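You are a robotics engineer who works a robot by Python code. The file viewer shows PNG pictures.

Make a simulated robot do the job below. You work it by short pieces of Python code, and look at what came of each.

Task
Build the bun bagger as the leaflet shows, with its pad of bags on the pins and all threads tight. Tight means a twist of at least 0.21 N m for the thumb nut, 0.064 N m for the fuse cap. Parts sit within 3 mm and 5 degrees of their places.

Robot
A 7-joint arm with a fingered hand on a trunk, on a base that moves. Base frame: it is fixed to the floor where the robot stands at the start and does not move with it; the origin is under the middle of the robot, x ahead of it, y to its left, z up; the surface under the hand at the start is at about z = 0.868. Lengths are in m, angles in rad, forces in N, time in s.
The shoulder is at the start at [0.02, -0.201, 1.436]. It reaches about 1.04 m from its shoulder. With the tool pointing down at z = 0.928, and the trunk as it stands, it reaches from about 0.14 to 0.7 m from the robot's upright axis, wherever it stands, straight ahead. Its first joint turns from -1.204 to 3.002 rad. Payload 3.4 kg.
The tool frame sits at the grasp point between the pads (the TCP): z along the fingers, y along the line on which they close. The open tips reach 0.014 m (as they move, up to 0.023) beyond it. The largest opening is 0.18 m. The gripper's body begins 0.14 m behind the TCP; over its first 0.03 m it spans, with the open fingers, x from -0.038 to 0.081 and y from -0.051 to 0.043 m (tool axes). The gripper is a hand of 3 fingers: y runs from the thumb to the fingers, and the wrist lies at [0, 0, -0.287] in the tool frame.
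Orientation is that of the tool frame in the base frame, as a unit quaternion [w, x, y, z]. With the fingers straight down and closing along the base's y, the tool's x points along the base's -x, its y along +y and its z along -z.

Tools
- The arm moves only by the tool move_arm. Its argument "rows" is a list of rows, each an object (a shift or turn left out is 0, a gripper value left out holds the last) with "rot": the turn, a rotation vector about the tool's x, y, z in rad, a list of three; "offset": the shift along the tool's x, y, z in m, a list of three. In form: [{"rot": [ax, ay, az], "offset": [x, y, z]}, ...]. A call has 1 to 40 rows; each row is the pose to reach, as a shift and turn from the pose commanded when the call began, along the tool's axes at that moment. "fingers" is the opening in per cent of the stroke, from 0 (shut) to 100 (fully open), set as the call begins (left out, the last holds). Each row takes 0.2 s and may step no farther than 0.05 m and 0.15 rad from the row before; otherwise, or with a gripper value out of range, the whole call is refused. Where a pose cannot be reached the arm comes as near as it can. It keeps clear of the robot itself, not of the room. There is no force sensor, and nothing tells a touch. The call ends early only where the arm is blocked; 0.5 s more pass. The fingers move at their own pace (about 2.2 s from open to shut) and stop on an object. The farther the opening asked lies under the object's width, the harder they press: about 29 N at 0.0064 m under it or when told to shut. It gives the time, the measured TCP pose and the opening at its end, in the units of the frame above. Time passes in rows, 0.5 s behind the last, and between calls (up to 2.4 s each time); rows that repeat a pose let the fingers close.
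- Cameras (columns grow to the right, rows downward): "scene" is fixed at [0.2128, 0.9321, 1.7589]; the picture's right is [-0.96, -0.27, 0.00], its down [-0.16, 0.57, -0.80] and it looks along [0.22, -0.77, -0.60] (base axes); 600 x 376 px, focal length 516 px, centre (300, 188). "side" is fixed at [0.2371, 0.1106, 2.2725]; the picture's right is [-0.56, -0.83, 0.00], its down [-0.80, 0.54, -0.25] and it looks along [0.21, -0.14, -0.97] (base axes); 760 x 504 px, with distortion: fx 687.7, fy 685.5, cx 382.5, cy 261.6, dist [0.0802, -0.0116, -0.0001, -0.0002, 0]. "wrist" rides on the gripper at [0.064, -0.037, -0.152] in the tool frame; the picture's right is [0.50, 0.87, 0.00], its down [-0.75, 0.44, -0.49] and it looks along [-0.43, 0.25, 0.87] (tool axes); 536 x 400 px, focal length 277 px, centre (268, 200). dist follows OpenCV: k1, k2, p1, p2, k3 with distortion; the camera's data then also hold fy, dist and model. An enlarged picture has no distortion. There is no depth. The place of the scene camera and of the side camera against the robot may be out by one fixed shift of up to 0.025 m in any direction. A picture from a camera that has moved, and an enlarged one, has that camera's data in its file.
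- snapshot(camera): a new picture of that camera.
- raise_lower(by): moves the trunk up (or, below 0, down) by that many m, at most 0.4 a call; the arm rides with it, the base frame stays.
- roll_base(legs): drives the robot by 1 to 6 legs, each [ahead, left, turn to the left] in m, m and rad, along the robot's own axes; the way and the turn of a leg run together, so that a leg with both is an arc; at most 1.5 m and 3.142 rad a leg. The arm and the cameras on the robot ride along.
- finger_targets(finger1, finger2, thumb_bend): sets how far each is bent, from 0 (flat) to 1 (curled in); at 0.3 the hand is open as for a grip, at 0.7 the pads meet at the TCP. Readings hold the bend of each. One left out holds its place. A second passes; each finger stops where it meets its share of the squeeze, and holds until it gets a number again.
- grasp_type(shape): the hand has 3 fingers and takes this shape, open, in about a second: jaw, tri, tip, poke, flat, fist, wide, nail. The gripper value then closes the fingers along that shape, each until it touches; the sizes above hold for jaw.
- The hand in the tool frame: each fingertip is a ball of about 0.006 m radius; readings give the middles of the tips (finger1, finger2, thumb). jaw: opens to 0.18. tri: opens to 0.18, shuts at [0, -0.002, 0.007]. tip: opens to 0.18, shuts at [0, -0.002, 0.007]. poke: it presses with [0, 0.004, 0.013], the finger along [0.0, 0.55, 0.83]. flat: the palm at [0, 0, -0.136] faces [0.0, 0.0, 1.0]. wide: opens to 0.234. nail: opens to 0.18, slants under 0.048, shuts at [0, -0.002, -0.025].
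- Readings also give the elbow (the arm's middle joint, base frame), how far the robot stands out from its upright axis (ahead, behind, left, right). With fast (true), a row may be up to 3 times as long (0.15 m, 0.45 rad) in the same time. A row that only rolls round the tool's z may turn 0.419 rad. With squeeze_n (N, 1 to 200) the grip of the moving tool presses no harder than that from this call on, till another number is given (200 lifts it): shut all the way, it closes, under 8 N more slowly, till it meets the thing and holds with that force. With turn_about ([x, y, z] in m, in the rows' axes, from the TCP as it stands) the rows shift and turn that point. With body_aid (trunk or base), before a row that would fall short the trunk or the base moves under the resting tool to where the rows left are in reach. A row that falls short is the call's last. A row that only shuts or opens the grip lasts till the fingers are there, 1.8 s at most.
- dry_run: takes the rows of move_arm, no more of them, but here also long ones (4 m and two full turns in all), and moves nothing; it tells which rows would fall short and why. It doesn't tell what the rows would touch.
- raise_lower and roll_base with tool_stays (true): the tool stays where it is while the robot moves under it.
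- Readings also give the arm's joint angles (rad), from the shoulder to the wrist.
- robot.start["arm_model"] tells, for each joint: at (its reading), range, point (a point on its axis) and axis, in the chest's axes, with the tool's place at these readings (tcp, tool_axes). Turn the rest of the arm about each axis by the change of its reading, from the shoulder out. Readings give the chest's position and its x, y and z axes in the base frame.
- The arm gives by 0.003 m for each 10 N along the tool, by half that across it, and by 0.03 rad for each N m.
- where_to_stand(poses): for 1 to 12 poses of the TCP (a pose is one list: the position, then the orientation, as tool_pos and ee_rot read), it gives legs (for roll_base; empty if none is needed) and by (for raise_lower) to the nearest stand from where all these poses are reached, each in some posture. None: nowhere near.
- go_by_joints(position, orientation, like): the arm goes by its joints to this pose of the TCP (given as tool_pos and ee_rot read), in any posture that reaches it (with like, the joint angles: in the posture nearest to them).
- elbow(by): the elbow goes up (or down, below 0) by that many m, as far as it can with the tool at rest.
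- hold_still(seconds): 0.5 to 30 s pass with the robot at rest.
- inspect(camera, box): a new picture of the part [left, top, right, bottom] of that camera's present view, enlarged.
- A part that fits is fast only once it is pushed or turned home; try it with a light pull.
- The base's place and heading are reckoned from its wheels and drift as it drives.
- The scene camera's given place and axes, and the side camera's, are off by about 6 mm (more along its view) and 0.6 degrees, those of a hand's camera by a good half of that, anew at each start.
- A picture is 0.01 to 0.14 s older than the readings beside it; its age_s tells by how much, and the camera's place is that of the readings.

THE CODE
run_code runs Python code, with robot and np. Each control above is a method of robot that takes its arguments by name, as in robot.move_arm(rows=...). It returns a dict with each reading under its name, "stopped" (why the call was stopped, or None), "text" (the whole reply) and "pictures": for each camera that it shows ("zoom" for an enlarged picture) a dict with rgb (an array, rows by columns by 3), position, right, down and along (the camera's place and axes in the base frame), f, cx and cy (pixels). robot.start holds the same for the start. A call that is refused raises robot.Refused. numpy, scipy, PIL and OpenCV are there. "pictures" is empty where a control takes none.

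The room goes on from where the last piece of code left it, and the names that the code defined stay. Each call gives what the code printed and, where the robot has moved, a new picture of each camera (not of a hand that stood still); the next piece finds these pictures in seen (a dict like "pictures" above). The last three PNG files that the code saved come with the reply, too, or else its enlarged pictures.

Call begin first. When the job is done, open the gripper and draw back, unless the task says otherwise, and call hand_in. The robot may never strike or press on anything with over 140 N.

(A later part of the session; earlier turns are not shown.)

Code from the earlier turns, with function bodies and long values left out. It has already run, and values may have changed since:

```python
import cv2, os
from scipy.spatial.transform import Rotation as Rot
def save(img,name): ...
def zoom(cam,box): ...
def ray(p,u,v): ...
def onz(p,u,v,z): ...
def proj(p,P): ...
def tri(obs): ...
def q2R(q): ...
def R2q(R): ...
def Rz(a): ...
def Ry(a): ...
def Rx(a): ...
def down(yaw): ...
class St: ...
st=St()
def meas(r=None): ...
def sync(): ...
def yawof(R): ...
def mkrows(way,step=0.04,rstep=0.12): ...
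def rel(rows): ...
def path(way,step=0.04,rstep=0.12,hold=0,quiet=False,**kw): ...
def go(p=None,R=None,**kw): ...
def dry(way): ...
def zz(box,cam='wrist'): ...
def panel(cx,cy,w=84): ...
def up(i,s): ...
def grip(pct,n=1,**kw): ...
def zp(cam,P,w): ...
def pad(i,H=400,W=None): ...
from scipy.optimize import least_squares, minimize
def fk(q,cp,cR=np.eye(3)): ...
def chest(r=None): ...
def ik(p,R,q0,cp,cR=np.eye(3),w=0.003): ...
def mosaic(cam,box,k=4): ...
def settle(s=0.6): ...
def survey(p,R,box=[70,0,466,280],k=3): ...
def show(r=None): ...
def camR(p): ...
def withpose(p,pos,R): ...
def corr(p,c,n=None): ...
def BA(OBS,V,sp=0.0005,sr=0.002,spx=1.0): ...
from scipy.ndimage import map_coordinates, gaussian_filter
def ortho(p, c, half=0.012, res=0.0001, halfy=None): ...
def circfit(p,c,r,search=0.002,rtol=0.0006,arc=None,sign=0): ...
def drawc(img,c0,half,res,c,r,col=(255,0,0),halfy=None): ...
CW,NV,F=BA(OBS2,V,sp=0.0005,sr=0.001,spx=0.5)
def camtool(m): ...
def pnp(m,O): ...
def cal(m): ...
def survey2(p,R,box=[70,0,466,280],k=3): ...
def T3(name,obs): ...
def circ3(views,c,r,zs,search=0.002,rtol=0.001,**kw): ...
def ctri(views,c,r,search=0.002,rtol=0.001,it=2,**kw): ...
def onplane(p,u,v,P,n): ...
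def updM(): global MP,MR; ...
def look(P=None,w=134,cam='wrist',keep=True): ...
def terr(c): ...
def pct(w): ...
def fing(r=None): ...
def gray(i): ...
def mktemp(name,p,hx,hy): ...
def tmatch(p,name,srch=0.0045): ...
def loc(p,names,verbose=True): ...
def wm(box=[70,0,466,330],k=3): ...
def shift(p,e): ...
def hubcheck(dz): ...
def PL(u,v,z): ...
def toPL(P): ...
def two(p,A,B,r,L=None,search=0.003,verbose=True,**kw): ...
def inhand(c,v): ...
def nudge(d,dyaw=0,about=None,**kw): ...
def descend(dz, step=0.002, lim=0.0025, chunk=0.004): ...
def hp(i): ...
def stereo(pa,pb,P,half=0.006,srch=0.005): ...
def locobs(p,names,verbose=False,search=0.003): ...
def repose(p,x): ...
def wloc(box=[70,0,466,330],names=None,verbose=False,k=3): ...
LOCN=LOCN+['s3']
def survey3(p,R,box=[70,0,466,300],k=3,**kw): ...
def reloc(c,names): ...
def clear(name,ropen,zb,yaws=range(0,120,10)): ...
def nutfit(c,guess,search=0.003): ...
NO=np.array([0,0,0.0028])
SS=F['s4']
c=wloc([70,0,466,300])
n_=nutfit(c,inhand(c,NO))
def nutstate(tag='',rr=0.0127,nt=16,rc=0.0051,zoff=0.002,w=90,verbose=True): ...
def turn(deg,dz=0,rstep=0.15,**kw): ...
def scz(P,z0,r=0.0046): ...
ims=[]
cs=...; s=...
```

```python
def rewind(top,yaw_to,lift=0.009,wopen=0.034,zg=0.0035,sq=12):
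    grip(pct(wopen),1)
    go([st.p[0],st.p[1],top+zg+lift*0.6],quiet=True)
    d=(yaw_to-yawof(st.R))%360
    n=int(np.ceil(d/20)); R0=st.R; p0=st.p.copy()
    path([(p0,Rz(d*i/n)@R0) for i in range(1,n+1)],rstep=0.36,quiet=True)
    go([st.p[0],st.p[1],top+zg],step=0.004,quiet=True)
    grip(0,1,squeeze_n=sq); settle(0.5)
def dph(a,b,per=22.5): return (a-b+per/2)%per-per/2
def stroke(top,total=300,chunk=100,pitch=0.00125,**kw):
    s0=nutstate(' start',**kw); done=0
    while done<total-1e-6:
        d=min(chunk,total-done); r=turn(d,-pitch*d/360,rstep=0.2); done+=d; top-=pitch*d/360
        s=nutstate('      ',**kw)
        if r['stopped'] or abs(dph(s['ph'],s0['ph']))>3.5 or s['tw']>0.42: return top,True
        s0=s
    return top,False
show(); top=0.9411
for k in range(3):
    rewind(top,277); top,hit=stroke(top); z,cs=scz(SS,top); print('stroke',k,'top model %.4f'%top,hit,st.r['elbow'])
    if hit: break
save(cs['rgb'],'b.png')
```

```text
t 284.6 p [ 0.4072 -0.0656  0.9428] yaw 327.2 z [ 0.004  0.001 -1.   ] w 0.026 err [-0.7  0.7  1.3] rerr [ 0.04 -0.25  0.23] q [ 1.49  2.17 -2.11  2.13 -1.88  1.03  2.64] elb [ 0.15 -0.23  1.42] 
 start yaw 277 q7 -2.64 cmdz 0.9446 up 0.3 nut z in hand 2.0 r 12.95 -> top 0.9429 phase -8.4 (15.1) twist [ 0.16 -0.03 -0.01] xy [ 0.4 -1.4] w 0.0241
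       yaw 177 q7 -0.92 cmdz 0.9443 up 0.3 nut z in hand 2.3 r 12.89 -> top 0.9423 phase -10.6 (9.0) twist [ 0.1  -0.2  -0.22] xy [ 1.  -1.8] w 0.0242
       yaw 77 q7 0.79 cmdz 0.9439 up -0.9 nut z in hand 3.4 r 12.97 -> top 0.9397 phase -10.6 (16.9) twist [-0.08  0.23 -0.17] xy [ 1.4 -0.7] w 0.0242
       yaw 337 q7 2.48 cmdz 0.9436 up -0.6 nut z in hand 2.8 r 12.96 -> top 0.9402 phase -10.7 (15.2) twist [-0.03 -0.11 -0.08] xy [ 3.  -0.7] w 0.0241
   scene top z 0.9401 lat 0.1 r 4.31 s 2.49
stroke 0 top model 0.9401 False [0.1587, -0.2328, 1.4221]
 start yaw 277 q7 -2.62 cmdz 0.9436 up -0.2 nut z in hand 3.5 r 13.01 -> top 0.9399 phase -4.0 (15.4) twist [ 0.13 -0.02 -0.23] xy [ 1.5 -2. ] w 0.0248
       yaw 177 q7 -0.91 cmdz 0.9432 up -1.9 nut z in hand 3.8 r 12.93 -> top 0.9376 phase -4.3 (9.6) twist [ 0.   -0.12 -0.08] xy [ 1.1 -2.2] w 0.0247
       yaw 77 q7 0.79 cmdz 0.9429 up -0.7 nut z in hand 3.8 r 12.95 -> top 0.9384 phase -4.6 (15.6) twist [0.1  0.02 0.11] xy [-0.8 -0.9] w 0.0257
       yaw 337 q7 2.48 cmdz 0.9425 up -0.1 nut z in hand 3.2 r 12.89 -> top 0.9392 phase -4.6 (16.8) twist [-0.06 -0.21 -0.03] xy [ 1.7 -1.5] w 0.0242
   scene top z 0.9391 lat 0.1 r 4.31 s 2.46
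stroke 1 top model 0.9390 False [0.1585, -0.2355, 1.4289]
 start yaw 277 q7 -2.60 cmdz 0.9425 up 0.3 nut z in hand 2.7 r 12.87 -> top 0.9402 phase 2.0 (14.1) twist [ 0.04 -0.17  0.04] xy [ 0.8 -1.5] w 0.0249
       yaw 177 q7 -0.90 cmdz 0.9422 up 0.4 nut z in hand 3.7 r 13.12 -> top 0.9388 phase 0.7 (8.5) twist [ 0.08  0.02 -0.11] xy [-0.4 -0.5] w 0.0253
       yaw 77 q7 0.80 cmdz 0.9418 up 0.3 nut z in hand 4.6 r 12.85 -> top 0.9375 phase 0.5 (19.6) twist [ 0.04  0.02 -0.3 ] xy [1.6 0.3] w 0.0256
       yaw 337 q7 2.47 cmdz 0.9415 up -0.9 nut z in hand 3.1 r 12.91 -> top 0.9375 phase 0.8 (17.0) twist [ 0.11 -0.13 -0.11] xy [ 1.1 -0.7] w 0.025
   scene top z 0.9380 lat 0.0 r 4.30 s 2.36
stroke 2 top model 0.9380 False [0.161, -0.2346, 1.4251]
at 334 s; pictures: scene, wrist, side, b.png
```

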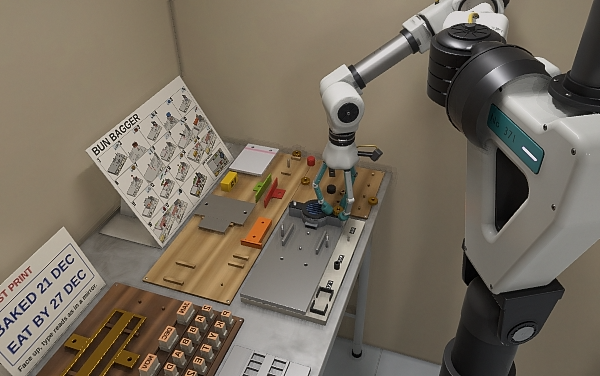

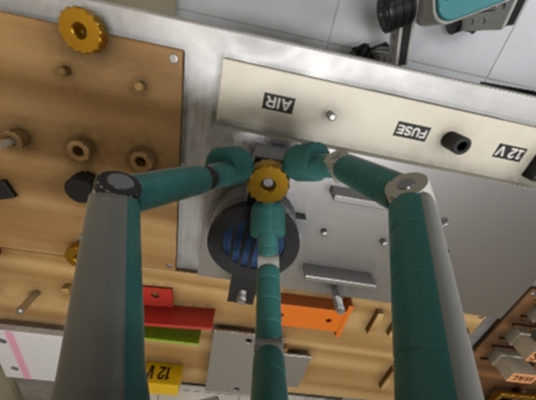

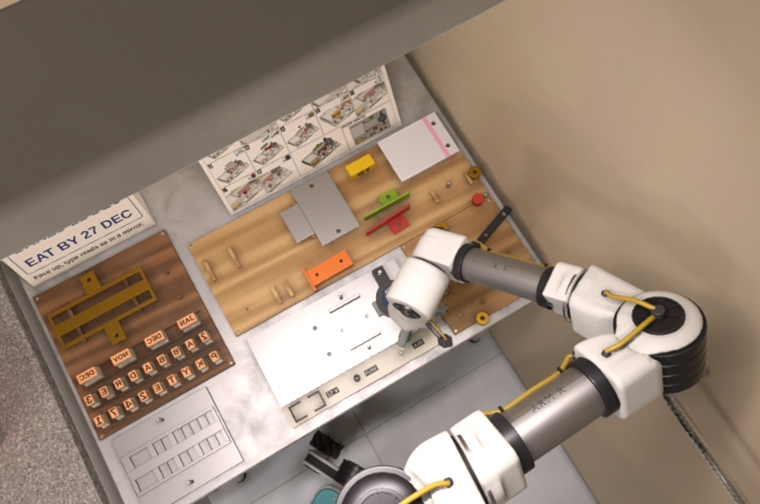

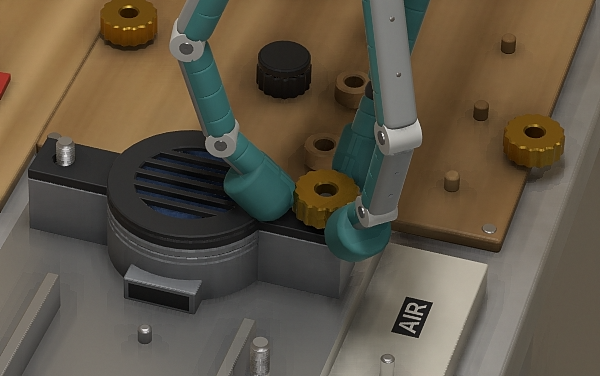

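```python
for k in range(5):
    rewind(top,277); top,hit=stroke(top,chunk=75); z,cs=scz(SS,top); print('stroke',k,'top model %.4f'%top,hit,st.r['elbow'])
    if hit: break
save(cs['rgb'],'b.png')
```

```text
start yaw 277 q7 -2.61 cmdz 0.9415 up -0.6 nut z in hand 1.7 r 12.88 -> top 0.9392 phase 8.1 (14.6) twist [ 0.1  -0.18 -0.04] xy [ 1.4 -1. ] w 0.0227
       yaw 202 q7 -1.32 cmdz 0.9412 up -0.9 nut z in hand 2.0 r 12.90 -> top 0.9382 phase 7.2 (12.0) twist [ 0.01 -0.22 -0.22] xy [-0.1 -0.2] w 0.0227
       yaw 127 q7 -0.04 cmdz 0.9410 up 0.9 nut z in hand 2.2 r 12.93 -> top 0.9396 phase 8.6 (14.7) twist [ 0.08 -0.22 -0.18] xy [ 2.4 -2. ] w 0.0226
       yaw 52 q7 1.23 cmdz 0.9407 up -0.1 nut z in hand 2.2 r 12.94 -> top 0.9383 phase 8.9 (16.8) twist [-0.04 -0.26 -0.26] xy [ 1.1 -1. ] w 0.0228
       yaw 337 q7 2.48 cmdz 0.9404 up -0.5 nut z in hand 2.6 r 13.04 -> top 0.9373 phase 1.3 (14.4) twist [-0.03 -0.2   0.23] xy [ 1.5 -0.6] w 0.0228
   scene top z 0.9370 lat 0.0 r 4.31 s 2.25
stroke 0 top model 0.9369 True [0.1577, -0.2369, 1.4245]
at 352 s; pictures: scene, wrist, side, b.png
```

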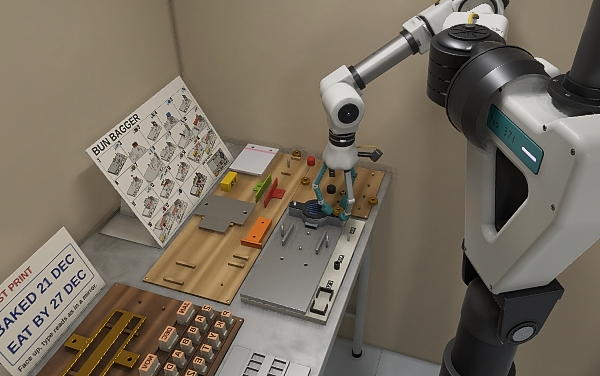

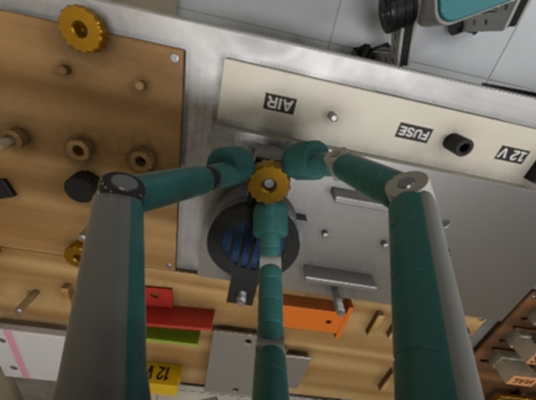

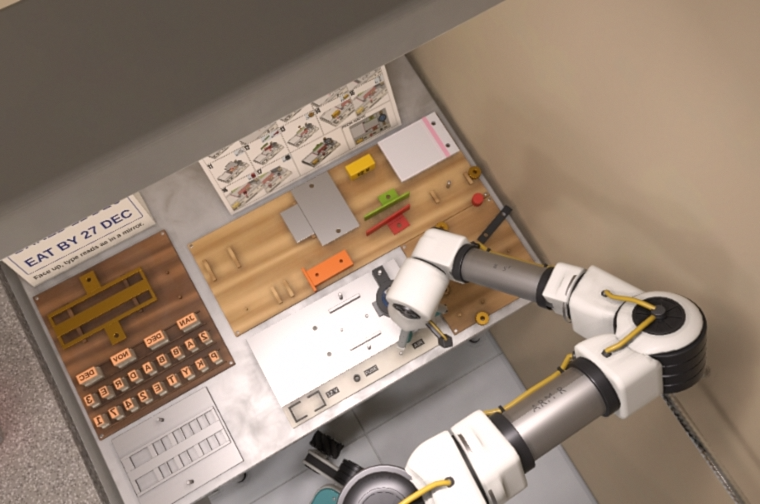

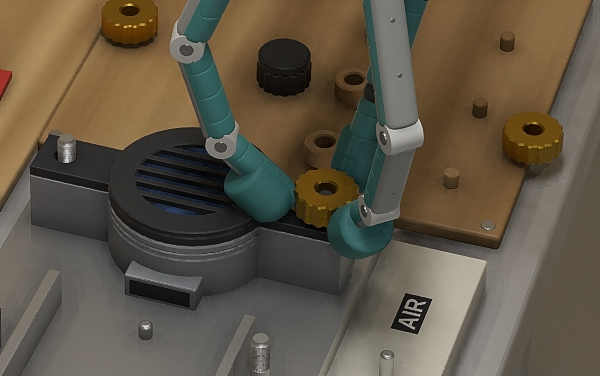

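```python
top=0.937
rewind(top,185,zg=0.0025,sq=14)
s=nutstate('start'); ims=[s['c']['rgb']]
for i in range(6):
    turn(7,rstep=0.06); s=nutstate(); 
    if i%2: ims.append(s['c']['rgb'])
scz(SS,top); save(np.hstack(ims),'a.png')
```

```text
start yaw 185 q7 -1.02 cmdz 0.9395 up -0.1 nut z in hand 1.5 r 12.91 -> top 0.9379 phase 10.3 (6.6) twist [ 0.08 -0.09 -0.13] xy [ 0.6 -0.1] w 0.0185
 yaw 178 q7 -0.93 cmdz 0.9395 up 0.2 nut z in hand 2.6 r 13.01 -> top 0.9371 phase 5.2 (7.1) twist [ 0.18 -0.04  0.3 ] xy [ 0.6 -0. ] w 0.0187
 yaw 171 q7 -0.81 cmdz 0.9395 up 0.3 nut z in hand 2.5 r 13.10 -> top 0.9372 phase 5.2 (7.1) twist [ 0.19 -0.02  0.5 ] xy [-0.1 -0.2] w 0.0188
 yaw 164 q7 -0.69 cmdz 0.9395 up -0.5 nut z in hand 2.2 r 13.08 -> top 0.9368 phase 4.3 (7.5) twist [ 0.2  -0.19  0.28] xy [0.8 0.1] w 0.0187
 yaw 157 q7 -0.57 cmdz 0.9395 up -0.9 nut z in hand 3.6 r 13.09 -> top 0.9350 phase 1.2 (4.9) twist [0.21 0.12 0.36] xy [1.3 1.3] w 0.0191
 yaw 150 q7 -0.44 cmdz 0.9395 up 0.9 nut z in hand 0.0 r 13.32 -> top 0.9404 phase -6.9 (8.8) twist [ 0.08 -0.27  0.35] xy [2.8 2.3] w 0.0185
 yaw 143 q7 -0.32 cmdz 0.9395 up 0.1 nut z in hand -0.6 r 12.87 -> top 0.9402 phase 11.1 (9.5) twist [-0.08 -0.22  0.5 ] xy [2.4 1.1] w 0.0185
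   scene top z 0.9370 lat 0.0 r 4.28 s 2.23
at 365 s; pictures: scene, wrist, side
```

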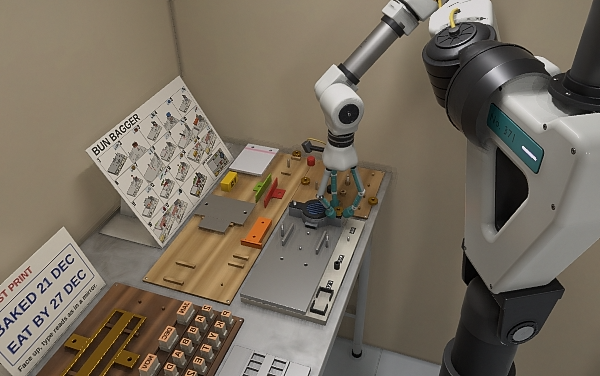

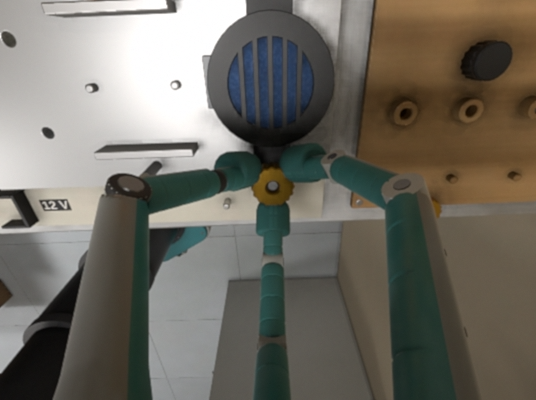

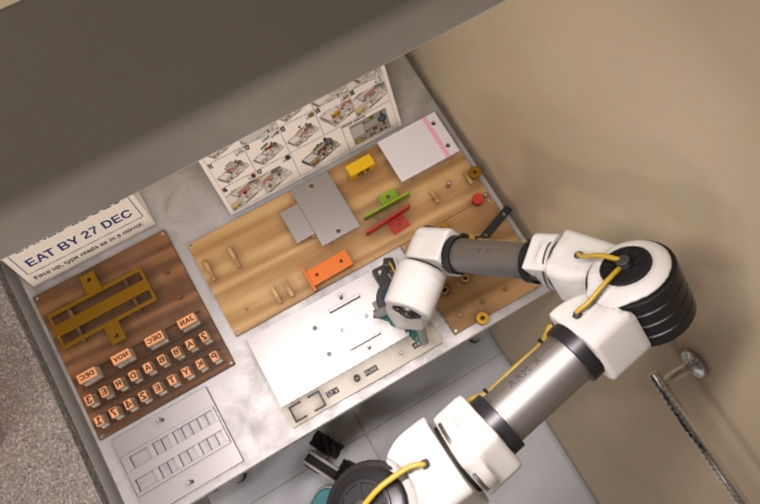

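```python
fing()
save(np.vstack([np.hstack(ims[:2]),np.hstack(ims[2:])]),'a.png'); save(look(SS,100,'scene')['rgb'],'b.png')
```

```text
w 0.0185 bend [0.66, 0.65, 0.66] tips [[0.0145, 0.0064, 0.0073], [-0.0139, 0.0108, 0.0069], [-0.0003, -0.0125, 0.0064]]
at 365 s; pictures: a.png, b.png
```

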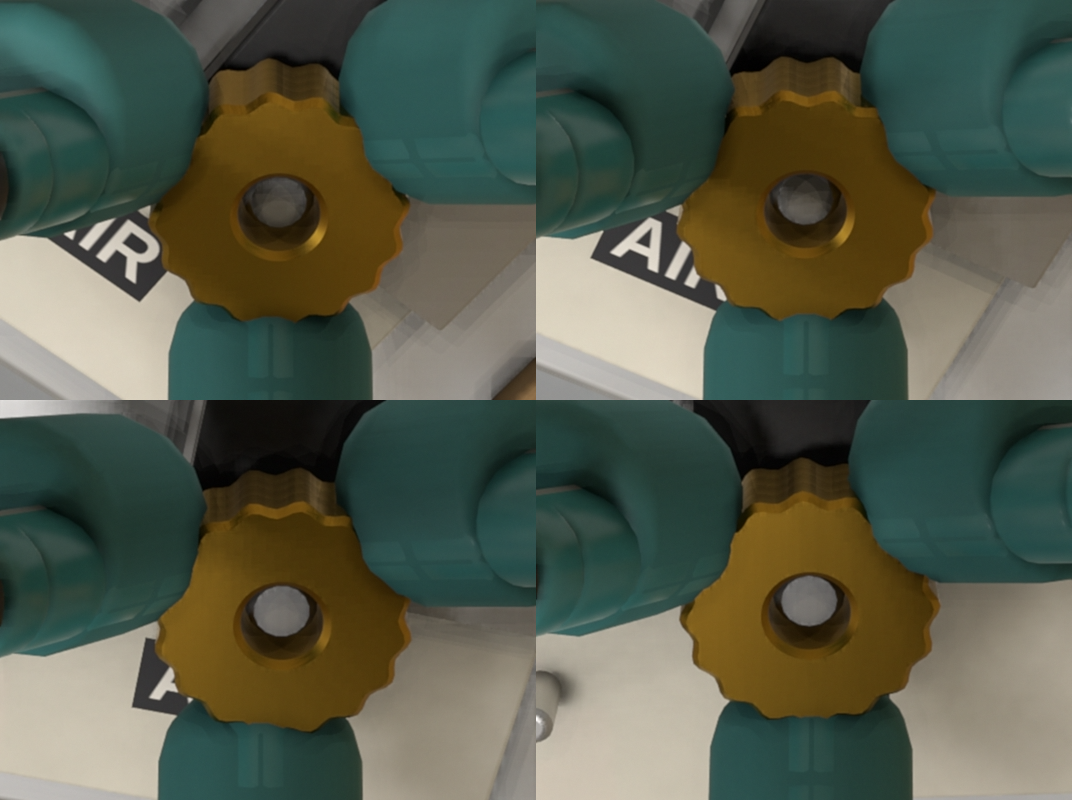

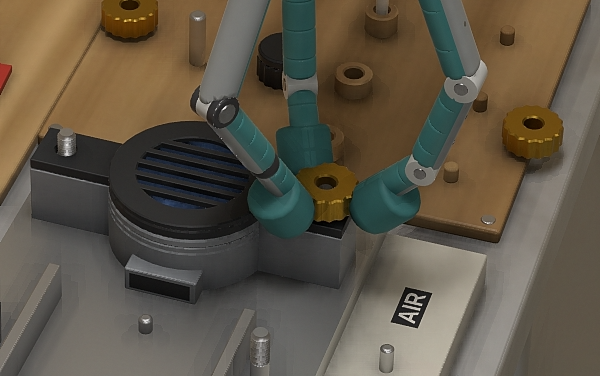

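```python
def imgrot(c0,c1):
    # rigid motion of the camera between two pictures taken at nearly one pose, from the fixed features
    o0=locobs(c0,LOCN); c1b=withpose(c1,c0['position'],camR(c0)); o1=locobs(c1b,list(o0),search=0.004); ks=[k for k in o0 if k in o1]
    X=np.array([onz(c0,*o0[k][0],F[k][2]) for k in ks]); uv=np.array([o1[k][0] for k in ks])
    s=least_squares(lambda x:np.r_[((proj(repose(c1b,x),X)-uv)/0.3).ravel(),x[:3]/0.003,x[3:5]/0.002,x[5]/0.03],np.zeros(6),x_scale=0.001,loss='cauchy',f_scale=2.0)
    print(ks,'shift',np.round(s.x[:3]*1000,2),'rot deg',np.round(np.degrees(s.x[3:]),3),'=> torque %.2f N m'%(-s.x[5]/0.03),'res',np.round(np.abs(s.fun[:-6]).max()*0.3,2)); return -s.x[5]/0.03
def springback(wopen=0.034):
    c0=wloc([0,0,536,270]); q0=st.r['joint angles']; grip(pct(wopen),1); settle(0.8); c1=wm([0,0,536,270]); print(q0,st.r['joint angles']); return imgrot(c0,c1)
springback()
```

```text
loc [0.89 0.72 0.03] [0.03 0.01 0.05] ['V12', 'h1', 'h2', 's4', 'peg1', 'peg2', 'air', 'scD'] | true tool - cmd [3.21 1.84 0.11] [-0.05 -0.21  0.55]
[1.134, 2.033, -1.96, 2.103, -1.848, 0.803, -0.323] [1.134, 2.039, -1.962, 2.103, -1.847, 0.801, -0.318]
['V12', 'h1', 'h2', 's4', 'peg1', 'peg2', 'air', 'scD'] shift [-1.86 -3.28 -0.13] rot deg [ 0.012  0.1   -0.67 ] => torque 0.39 N m res 0.24
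at 368 s; pictures: scene, wrist, side, 931_zoom.png, 932_zoom.png, 933_zoom.png
```

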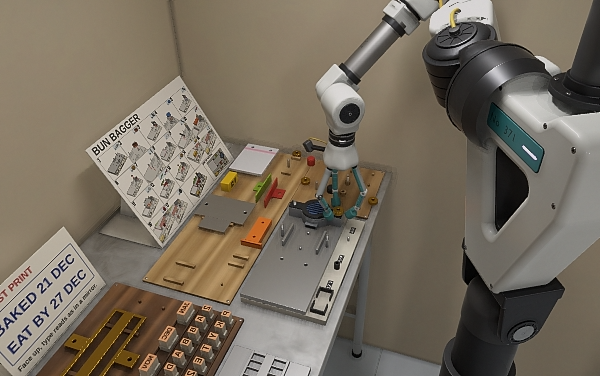

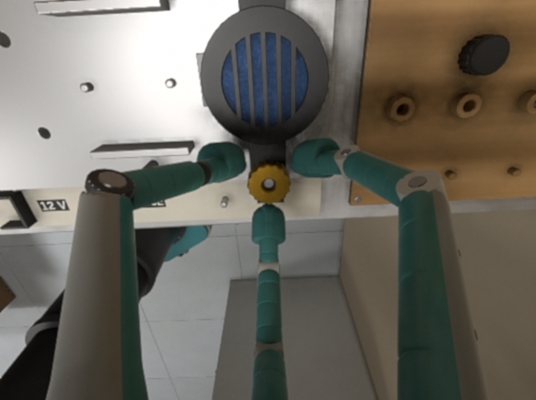

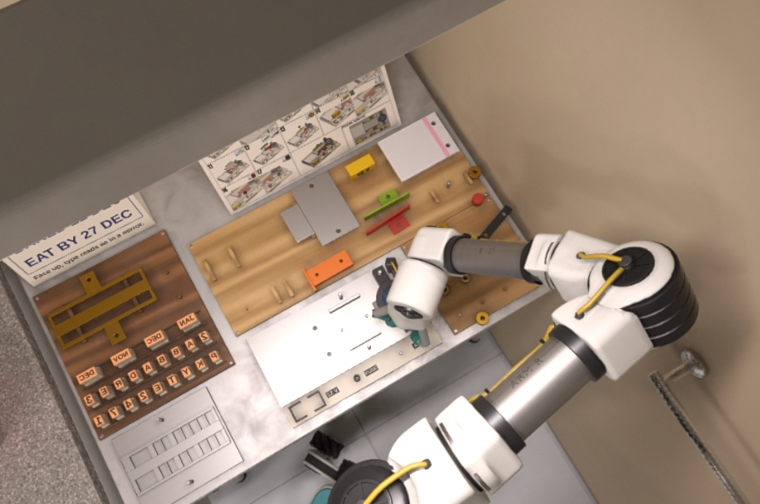

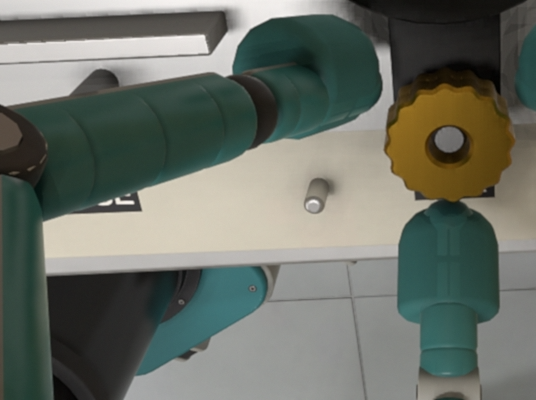

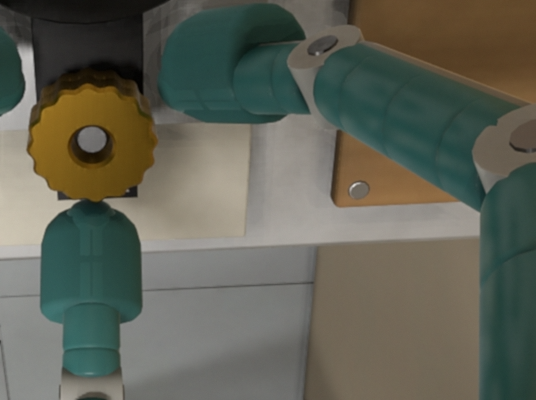

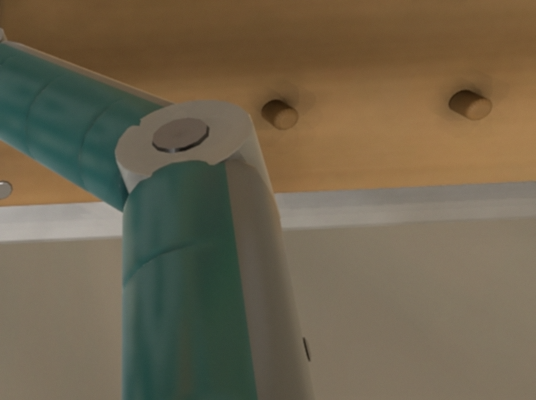

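```python
def tighten(top,yaw0,sq=20,steps=6,dang=3,zg=0.0025,**kw):
    rewind(top,yaw0,zg=zg,sq=sq); fing()
    out=[]
    for i in range(steps+1):
        if i: turn(dang,rstep=0.06)
        s=nutstate(verbose=False,**kw); c=s['c']; ya=yawof(st.R)%360
        print('yaw %.0f nut abs %.1f (%.1f) twist %.2f xy'%(ya,(s['ph']-ya)%22.5,s['ph'],s['tw']),np.round((c['tp']-st.p)*1000,1),'q',st.r['joint angles'],'w',st.r['width'])
        out.append(s)
    return out
o=tighten(0.937,185,sq=20,steps=6,dang=3)
save(np.hstack([o[0]['c']['rgb'],o[-1]['c']['rgb']]),'a.png')
```

```text
w 0.0255 bend [0.65, 0.65, 0.65] tips [[0.0154, 0.0104, 0.006], [-0.0143, 0.0079, 0.0069], [0.0003, -0.016, 0.0057]]
yaw 185 nut abs 2.1 (7.1) twist -0.24 xy [ 0.5 -0.6 -0.2] q [1.04, 2.023, -1.904, 2.105, -1.833, 0.759, -1.031] w 0.0255
yaw 182 nut abs 2.5 (4.5) twist -0.13 xy [ 1.6 -1.  -0.9] q [1.042, 2.023, -1.906, 2.103, -1.829, 0.759, -0.984] w 0.0254
yaw 179 nut abs 2.6 (1.6) twist -0.08 xy [ 1.   0.1 -1.5] q [1.045, 2.023, -1.908, 2.101, -1.827, 0.761, -0.935] w 0.0252
yaw 176 nut abs 2.9 (-1.1) twist 0.06 xy [ 0.7  0.1 -1.3] q [1.047, 2.023, -1.909, 2.1, -1.826, 0.763, -0.887] w 0.0252
yaw 173 nut abs 3.5 (-3.5) twist 0.19 xy [-0.1 -0.9 -0.3] q [1.049, 2.021, -1.909, 2.105, -1.841, 0.77, -0.822] w 0.025
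yaw 170 nut abs 4.1 (-5.9) twist 0.45 xy [-0.4  0.2 -0.8] q [1.07, 2.028, -1.918, 2.107, -1.838, 0.778, -0.782] w 0.0249
yaw 167 nut abs 6.6 (-6.4) twist 0.31 xy [ 0.8 -0.  -0.1] q [1.073, 2.028, -1.92, 2.105, -1.834, 0.78, -0.735] w 0.0249
at 377 s; pictures: scene, wrist, side, a.png
```

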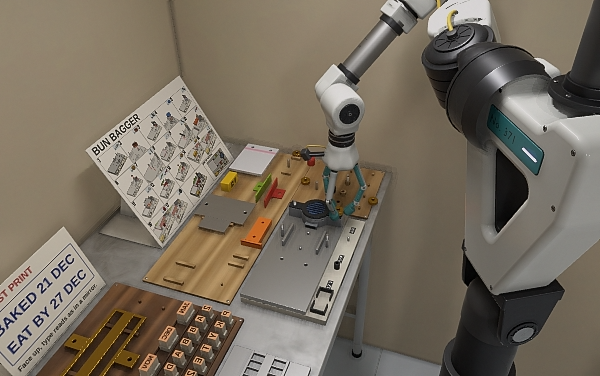

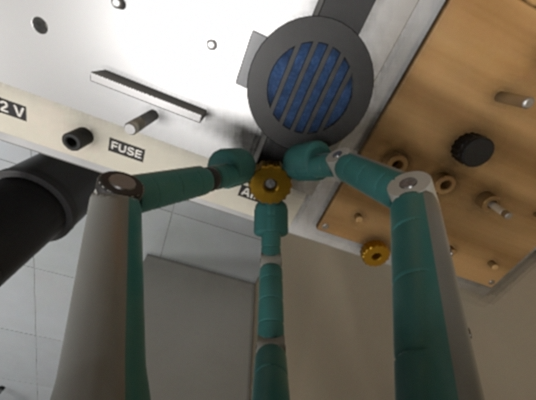

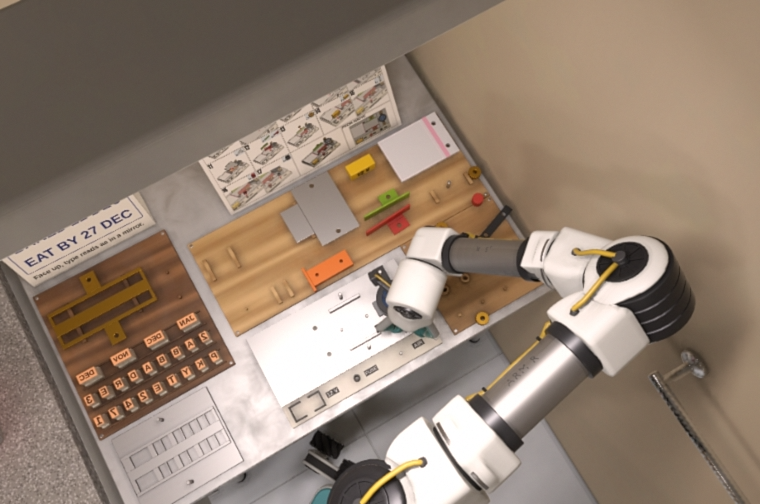

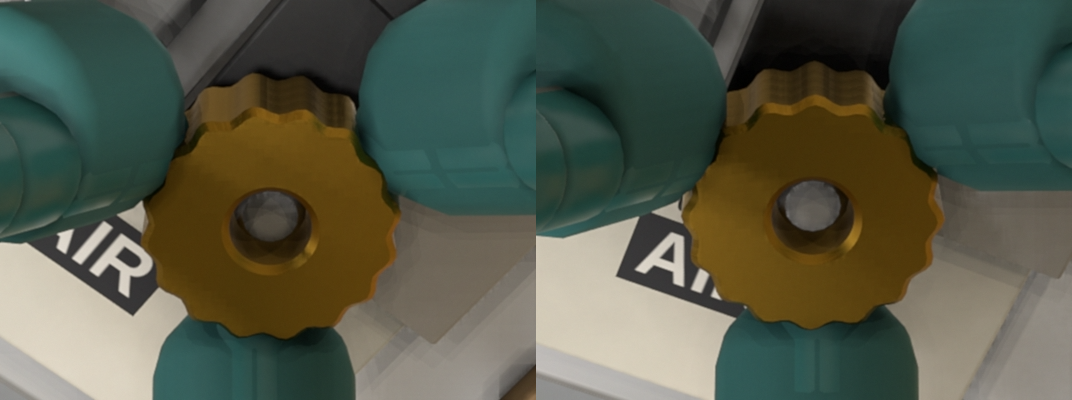

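```python
def tstep(n,dang=3,**kw):
    for i in range(n):
        turn(dang,rstep=0.06)
        s=nutstate(verbose=False,**kw); c=s['c']; ya=yawof(st.R)%360
        print('yaw %.0f nut abs %.1f (%.1f) twist %.2f xy'%(ya,(s['ph']-ya)%22.5,s['ph'],s['tw']),np.round((c['tp']-st.p)*1000,1),'q7',st.r['joint angles'][6],'w',st.r['width'])
    return s
s=tstep(4)
springback(); s=nutstate(); print((s['ph']-yawof(st.R)%360)%22.5); scz(SS,0.937)
save(s['c']['rgb'],'a.png')
```

```text
yaw 164 nut abs 11.4 (-4.6) twist 0.28 xy [ 2.1 -1.  -0.6] q7 -0.686 w 0.0256
yaw 161 nut abs 15.6 (-3.4) twist 0.42 xy [-0.3 -0.8 -1.9] q7 -0.639 w 0.0256
yaw 158 nut abs 17.5 (-4.5) twist 0.35 xy [ 0.8 -0.5 -0.8] q7 -0.588 w 0.0256
yaw 155 nut abs 19.1 (-5.9) twist 0.47 xy [ 1.3 -1.7 -0.2] q7 -0.538 w 0.0256
loc [-0.16  1.43 -0.37] [-0.05  0.04 -0.06] ['V12', 'h2', 's4', 's2', 'peg1', 'peg2', 'air', 'scD'] | true tool - cmd [ 1.04 -0.36 -0.49] [0.14 0.1  0.41]
[1.084, 2.032, -1.929, 2.101, -1.827, 0.782, -0.538] [1.084, 2.033, -1.927, 2.101, -1.826, 0.784, -0.531]
['V12', 'h2', 's4', 's2', 'peg1', 'peg2', 'air', 'scD'] shift [ 0.49 -1.26  0.47] rot deg [ 0.003 -0.026 -0.504] => torque 0.29 N m res 0.12
 yaw 155 q7 -0.53 cmdz 0.9395 up 0.1 nut z in hand 2.3 r 13.01 -> top 0.9373 phase -7.4 (8.4) twist [ 0.06  0.02 -0.14] xy [ 0.8 -2.6] w 0.0332
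17.60705498519522
   scene top z 0.9370 lat 0.0 r 4.29 s 2.32
at 382 s; pictures: scene, wrist, side, a.png
```

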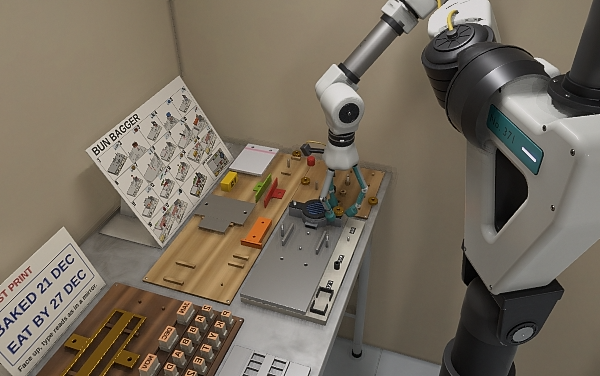

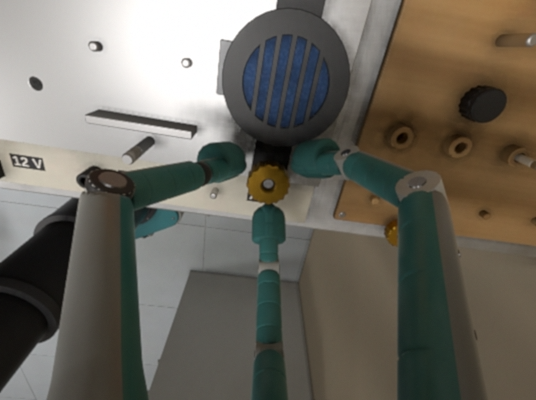

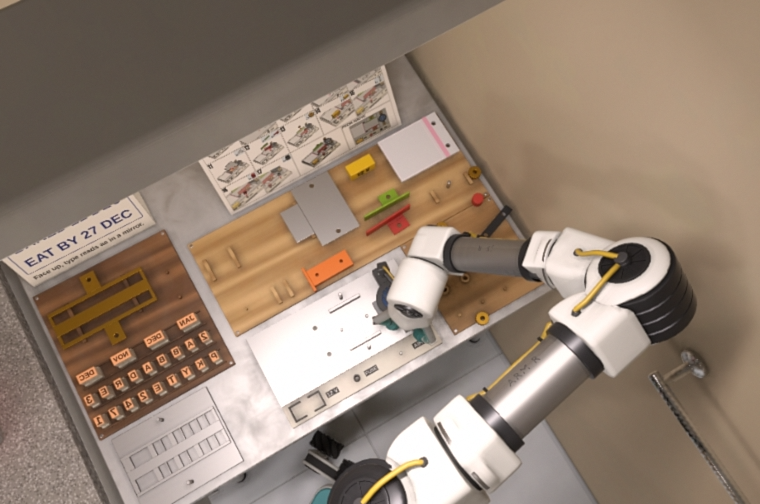

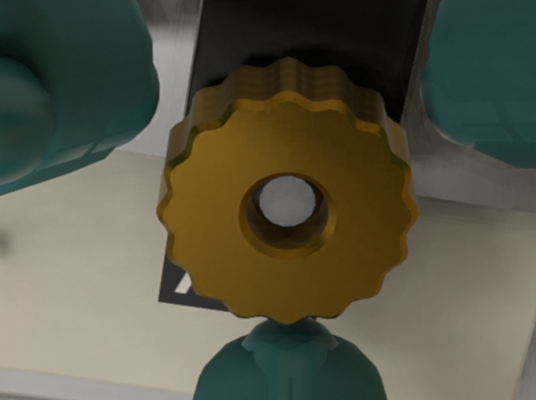

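```python
o=tighten(0.937,185,sq=25,steps=7,dang=6)
springback(); s=nutstate(); print((s['ph']-yawof(st.R)%360)%22.5); scz(SS,0.937)
save(s['c']['rgb'],'a.png')
```

```text
w 0.0219 bend [0.66, 0.65, 0.65] tips [[0.0148, 0.0083, 0.0066], [-0.014, 0.0084, 0.0068], [0.0008, -0.0151, 0.0064]]
yaw 185 nut abs 17.9 (0.4) twist -0.09 xy [ 1.7 -0.4  0.5] q [1.012, 2.021, -1.88, 2.105, -1.819, 0.754, -1.037] w 0.0219
yaw 179 nut abs 17.5 (-6.0) twist 0.22 xy [ 2.  -0.3 -0.1] q [1.04, 2.026, -1.899, 2.103, -1.819, 0.764, -0.949] w 0.0203
yaw 173 nut abs 17.9 (10.9) twist 0.39 xy [ 0.9 -0.8 -0.3] q [1.045, 2.028, -1.902, 2.105, -1.822, 0.768, -0.843] w 0.0204
yaw 167 nut abs 21.3 (8.3) twist 0.39 xy [ 0.6  0.7 -0.7] q [1.049, 2.025, -1.904, 2.105, -1.829, 0.775, -0.73] w 0.0206
yaw 161 nut abs 2.4 (5.9) twist 0.58 xy [-0.4  0.6 -0.8] q [1.086, 2.032, -1.934, 2.103, -1.834, 0.778, -0.639] w 0.0206
yaw 155 nut abs 10.8 (8.3) twist 0.50 xy [ 0.9  0.5 -0.4] q [1.091, 2.033, -1.937, 2.1, -1.829, 0.778, -0.545] w 0.021
yaw 149 nut abs 18.6 (10.1) twist 0.53 xy [ 0.4 -1.5  0.6] q [1.098, 2.033, -1.939, 2.101, -1.834, 0.785, -0.435] w 0.021
yaw 143 nut abs 2.0 (10.0) twist 0.84 xy [ 0.6 -1.4 -1.3] q [1.133, 2.039, -1.963, 2.096, -1.834, 0.798, -0.346] w 0.0206
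loc [0.49 1.24 1.07] [ 0.05  0.05 -0.06] ['V12', 'h2', 's4', 'peg1', 'peg2', 'air', 'scD'] | true tool - cmd [ 0.94  0.1  -0.16] [0.15 0.06 0.78]
[1.133, 2.039, -1.963, 2.096, -1.834, 0.798, -0.346] [1.134, 2.04, -1.962, 2.098, -1.836, 0.801, -0.332]
['V12', 'h2', 's4', 'peg1', 'peg2', 'air', 'scD'] shift [ 0.48 -2.09  0.19] rot deg [-0.002 -0.038 -0.721] => torque 0.42 N m res 0.09
 yaw 143 q7 -0.33 cmdz 0.9395 up -0.6 nut z in hand 1.9 r 12.94 -> top 0.9369 phase 7.8 (10.4) twist [ 0.18 -0.08  0.14] xy [ 0.5 -1.3] w 0.0353
22.312312712956185
   scene top z 0.9369 lat 0.0 r 4.31 s 2.27
at 395 s; pictures: scene, wrist, side, a.png
```

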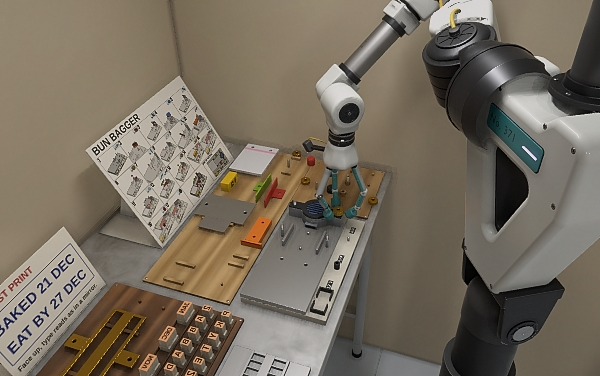

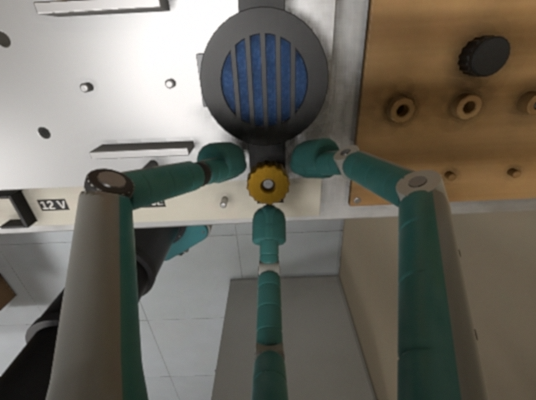

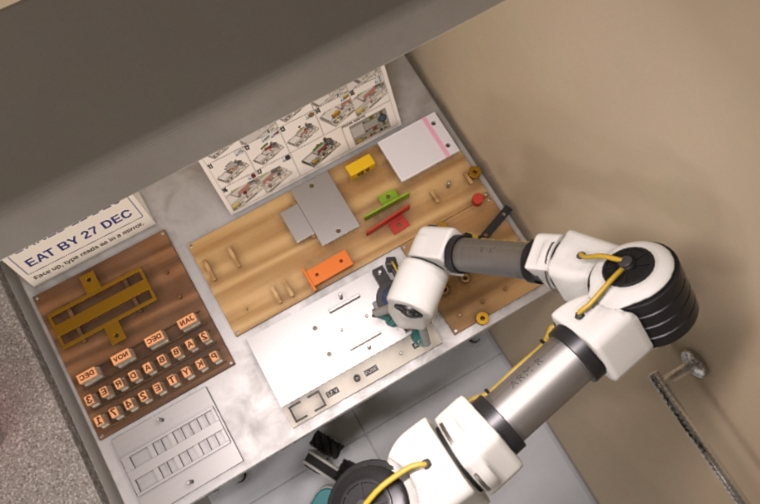

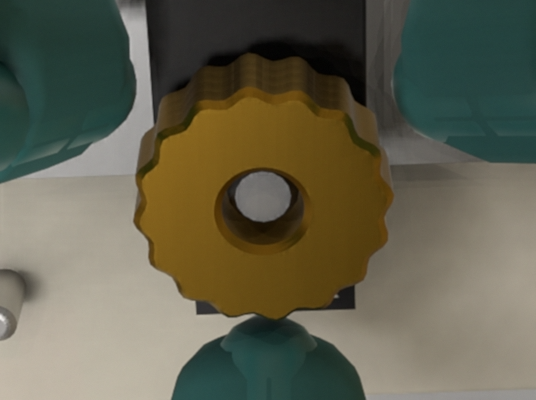

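```python
def picknut(name,yaw,zsafe=0.975,zt=0.8842,wopen=0.038):
    N=F[name]
    go([st.p[0],st.p[1],zsafe],step=0.02,quiet=True)
    go([N[0],N[1],zsafe],down(yaw),quiet=True,fingers=pct(wopen),rstep=0.15)
    go([N[0],N[1],0.905],step=0.015); settle()
    c=look(N,110); n_=nutfit(c,N); t=st.p+(n_-c['tp'])*0.7; t[2]=zt
    go([t[0],t[1],0.895],step=0.008,quiet=True); go(t,step=0.005,quiet=True); settle()
    c=look(N,110); n_=nutfit(c,N); print(n_-c['tp'])
    grip(0,1,squeeze_n=12); settle(0.8); fing()
    nudge([0,0,0.03],step=0.006,quiet=True); settle(); s=nutstate('held')
    return s
def hovernut(SS,yawmid=190,zsafe=0.975,dz=0.0188):
    go([st.p[0],st.p[1],zsafe],step=0.02,quiet=True)
    go([SS[0]-0.001,SS[1]+0.0004,zsafe],down(yawmid),step=0.03,quiet=True,rstep=0.15)
    ymax=yawmid+np.degrees(st.r['joint angles'][6]+2.62); print('ymax',ymax)
    go(None,down(ymax),rstep=0.2,quiet=True)
    go([st.p[0],st.p[1],SS[2]+dz],step=0.008); settle(1)
    c=wloc(); n_=nutfit(c,inhand(c,NO)); print((SS-n_)*1000); return c,n_,ymax
s=picknut('nutB',60); a=s['c']['rgb']
SS=F['s3']
go([st.p[0],st.p[1],0.975],step=0.02,quiet=True); go([0.535,-0.16,0.975],down(130),quiet=True)
c,n_,ymax=hovernut(SS)
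save(np.hstack([pad(c['rgb'],900),pad(look(SS+[0,0,0.01],100,'scene')['rgb'],900)]),'a.png'); save(a,'b.png')
```

```text
t 400.1 p [ 0.5414 -0.2435  0.9049] yaw 59.9 z [-0.001 -0.003 -1.   ] w 0.0394 err [ 0.  -0.7 -0.1] rerr [-0.16  0.04 -0.1 ] q [ 1.19  1.86 -2.05  1.37 -1.22  0.77  0.34] elb [ 0.28 -0.22  1.44] 
  nut [ 0.5417 -0.2438  0.8814] r 5.08 s 3.91 [ 0.5418 -0.2438  0.8814] r 13.02 s 1.68
  nut [ 0.5422 -0.2436  0.8814] r 5.08 s 3.80 [ 0.5422 -0.2437  0.8814] r 12.99 s 1.51
[-0.00004236 -0.00079854 -0.00403526]
w 0.0246 bend [0.65, 0.65, 0.65] tips [[0.0162, 0.0092, 0.0075], [-0.0149, 0.0085, 0.0077], [-0.0003, -0.0171, 0.0066]]
held yaw 60 q7 0.35 cmdz 0.9142 up 0.6 nut z in hand 4.3 r 12.83 -> top 0.9105 phase 7.3 (14.4) twist [-0.18  0.07 -0.15] xy [ 0.6 -0.5] w 0.0245
ymax 265.2866542801902
t 418.2 p [ 0.5222 -0.0749  0.9512] yaw 265.1 z [ 0.001  0.001 -1.   ] w 0.0247 err [-1.3  0.7 -0.8] rerr [ 0.08 -0.08 -0.23] q [ 1.13  1.87 -1.79  1.85 -1.63  0.92 -2.61] elb [ 0.28 -0.22  1.46] 
loc [-0.48  1.94  0.18] [ 0.01 -0.03 -0.14] ['s4', 'peg2', 'd1', 'd2'] | true tool - cmd [ 0.99  0.25 -0.35] [ 0.18 -0.05 -0.2 ]
  nut [ 0.5247 -0.0745  0.9489] r 5.14 s 1.18 [ 0.5246 -0.0744  0.9489] r 12.86 s 1.28
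[ -0.19314553  -1.49673682 -15.65298887]
at 419 s; pictures: scene, wrist, side, a.png, b.png
```

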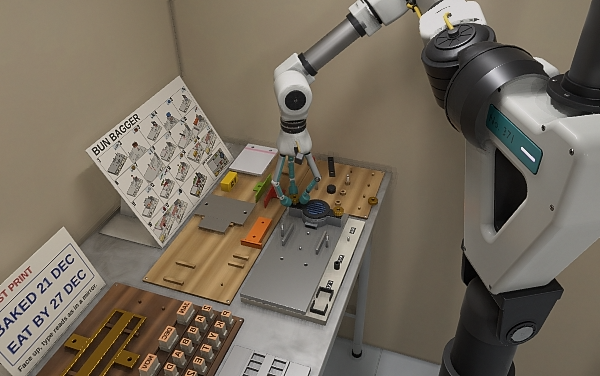

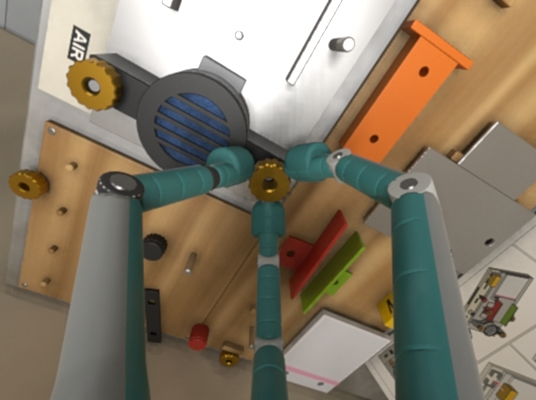

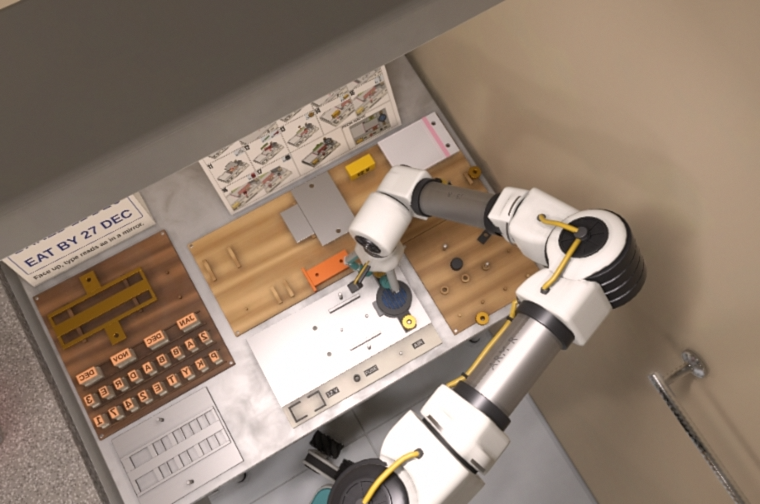

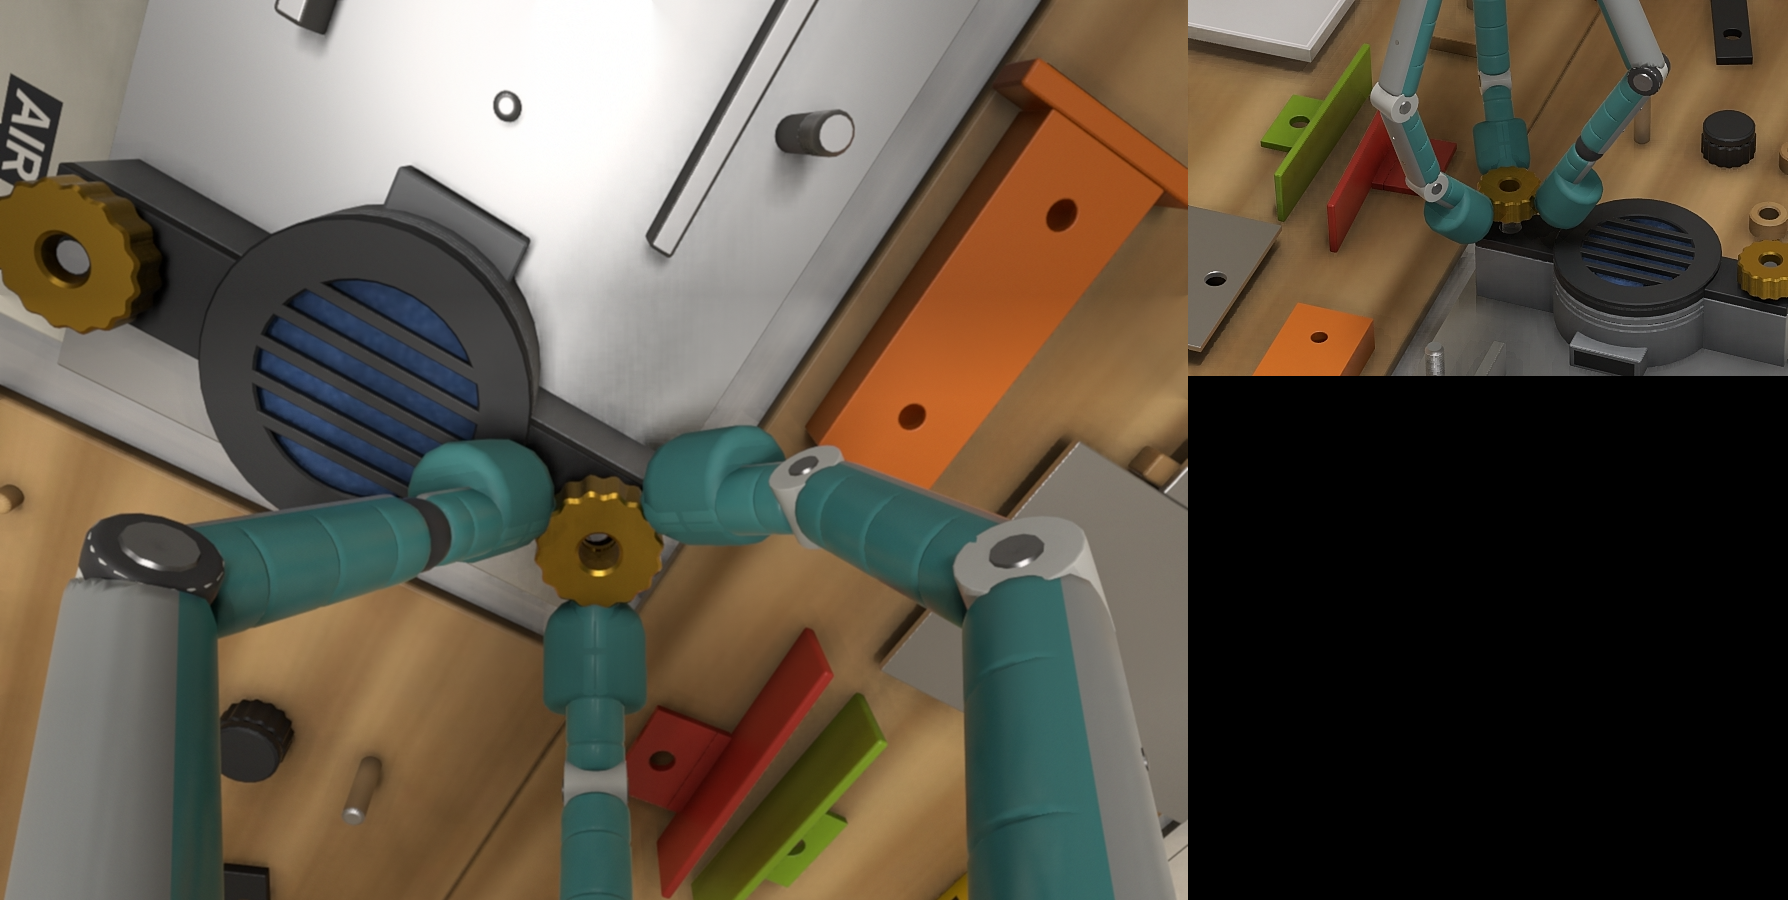

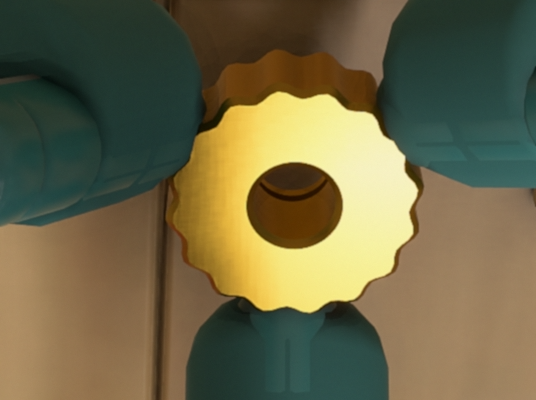

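```python
LOCN=[n for n in LOCN if n!='s4']
nudge([-0.0003,-0.0009,-0.0015],quiet=True); settle()
c=wloc([0,0,536,270]); n_=nutfit(c,inhand(c,[0,0,0.004])); need=SS-n_; print(need*1000); need[2]=0
nudge(need*0.5,quiet=True)
descend(0.010,chunk=0.0015,step=0.001,lim=0.0021)
z,cs=scz(SS,0.942); s=nutstate()
save(np.hstack([s['c']['rgb'],pad(cs['rgb'])]),'a.png')
```

```text
loc [-0.04 -0.17  0.33] [ 0.05 -0.05  0.04] ['AIR', 's1', 'peg2', 'scD', 'd1', 'd2'] | true tool - cmd [ 1.    0.52 -0.17] [ 0.2  -0.12 -0.14]
  nut [ 0.5246 -0.0754  0.9463] r 5.20 s 1.13 [ 0.5246 -0.0755  0.9463] r 12.96 s 1.30
[ -0.07832831  -0.57231035 -13.12859509]
  z cmd 0.9490 held up 0.4 mm, xy err [ 2.3 -1. ] rot [ 0.13 -0.11 -0.16] w 0.0256
  z cmd 0.9475 held up -1.7 mm, xy err [ 2.2 -0.9] rot [ 0.22 -0.12 -0.18] w 0.0256
  z cmd 0.9460 held up 0.9 mm, xy err [ 1.8 -1.1] rot [ 0.25 -0.14 -0.2 ] w 0.0252
  z cmd 0.9445 held up 1.9 mm, xy err [ 1.7 -1.1] rot [ 0.23 -0.14 -0.23] w 0.0253
  z cmd 0.9430 held up 2.6 mm, xy err [ 2. -0.] rot [ 0.09 -0.09 -0.15] w 0.0248
   scene top z 0.9420 lat 0.2 r 4.27 s 2.49
 yaw 265 q7 -2.62 cmdz 0.9430 up 2.6 nut z in hand 3.8 r 12.91 -> top 0.9418 phase 7.1 (10.6) twist [ 0.09 -0.09 -0.15] xy [ 2. -0.] w 0.0248
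at 424 s; pictures: scene, wrist, side, a.png
```

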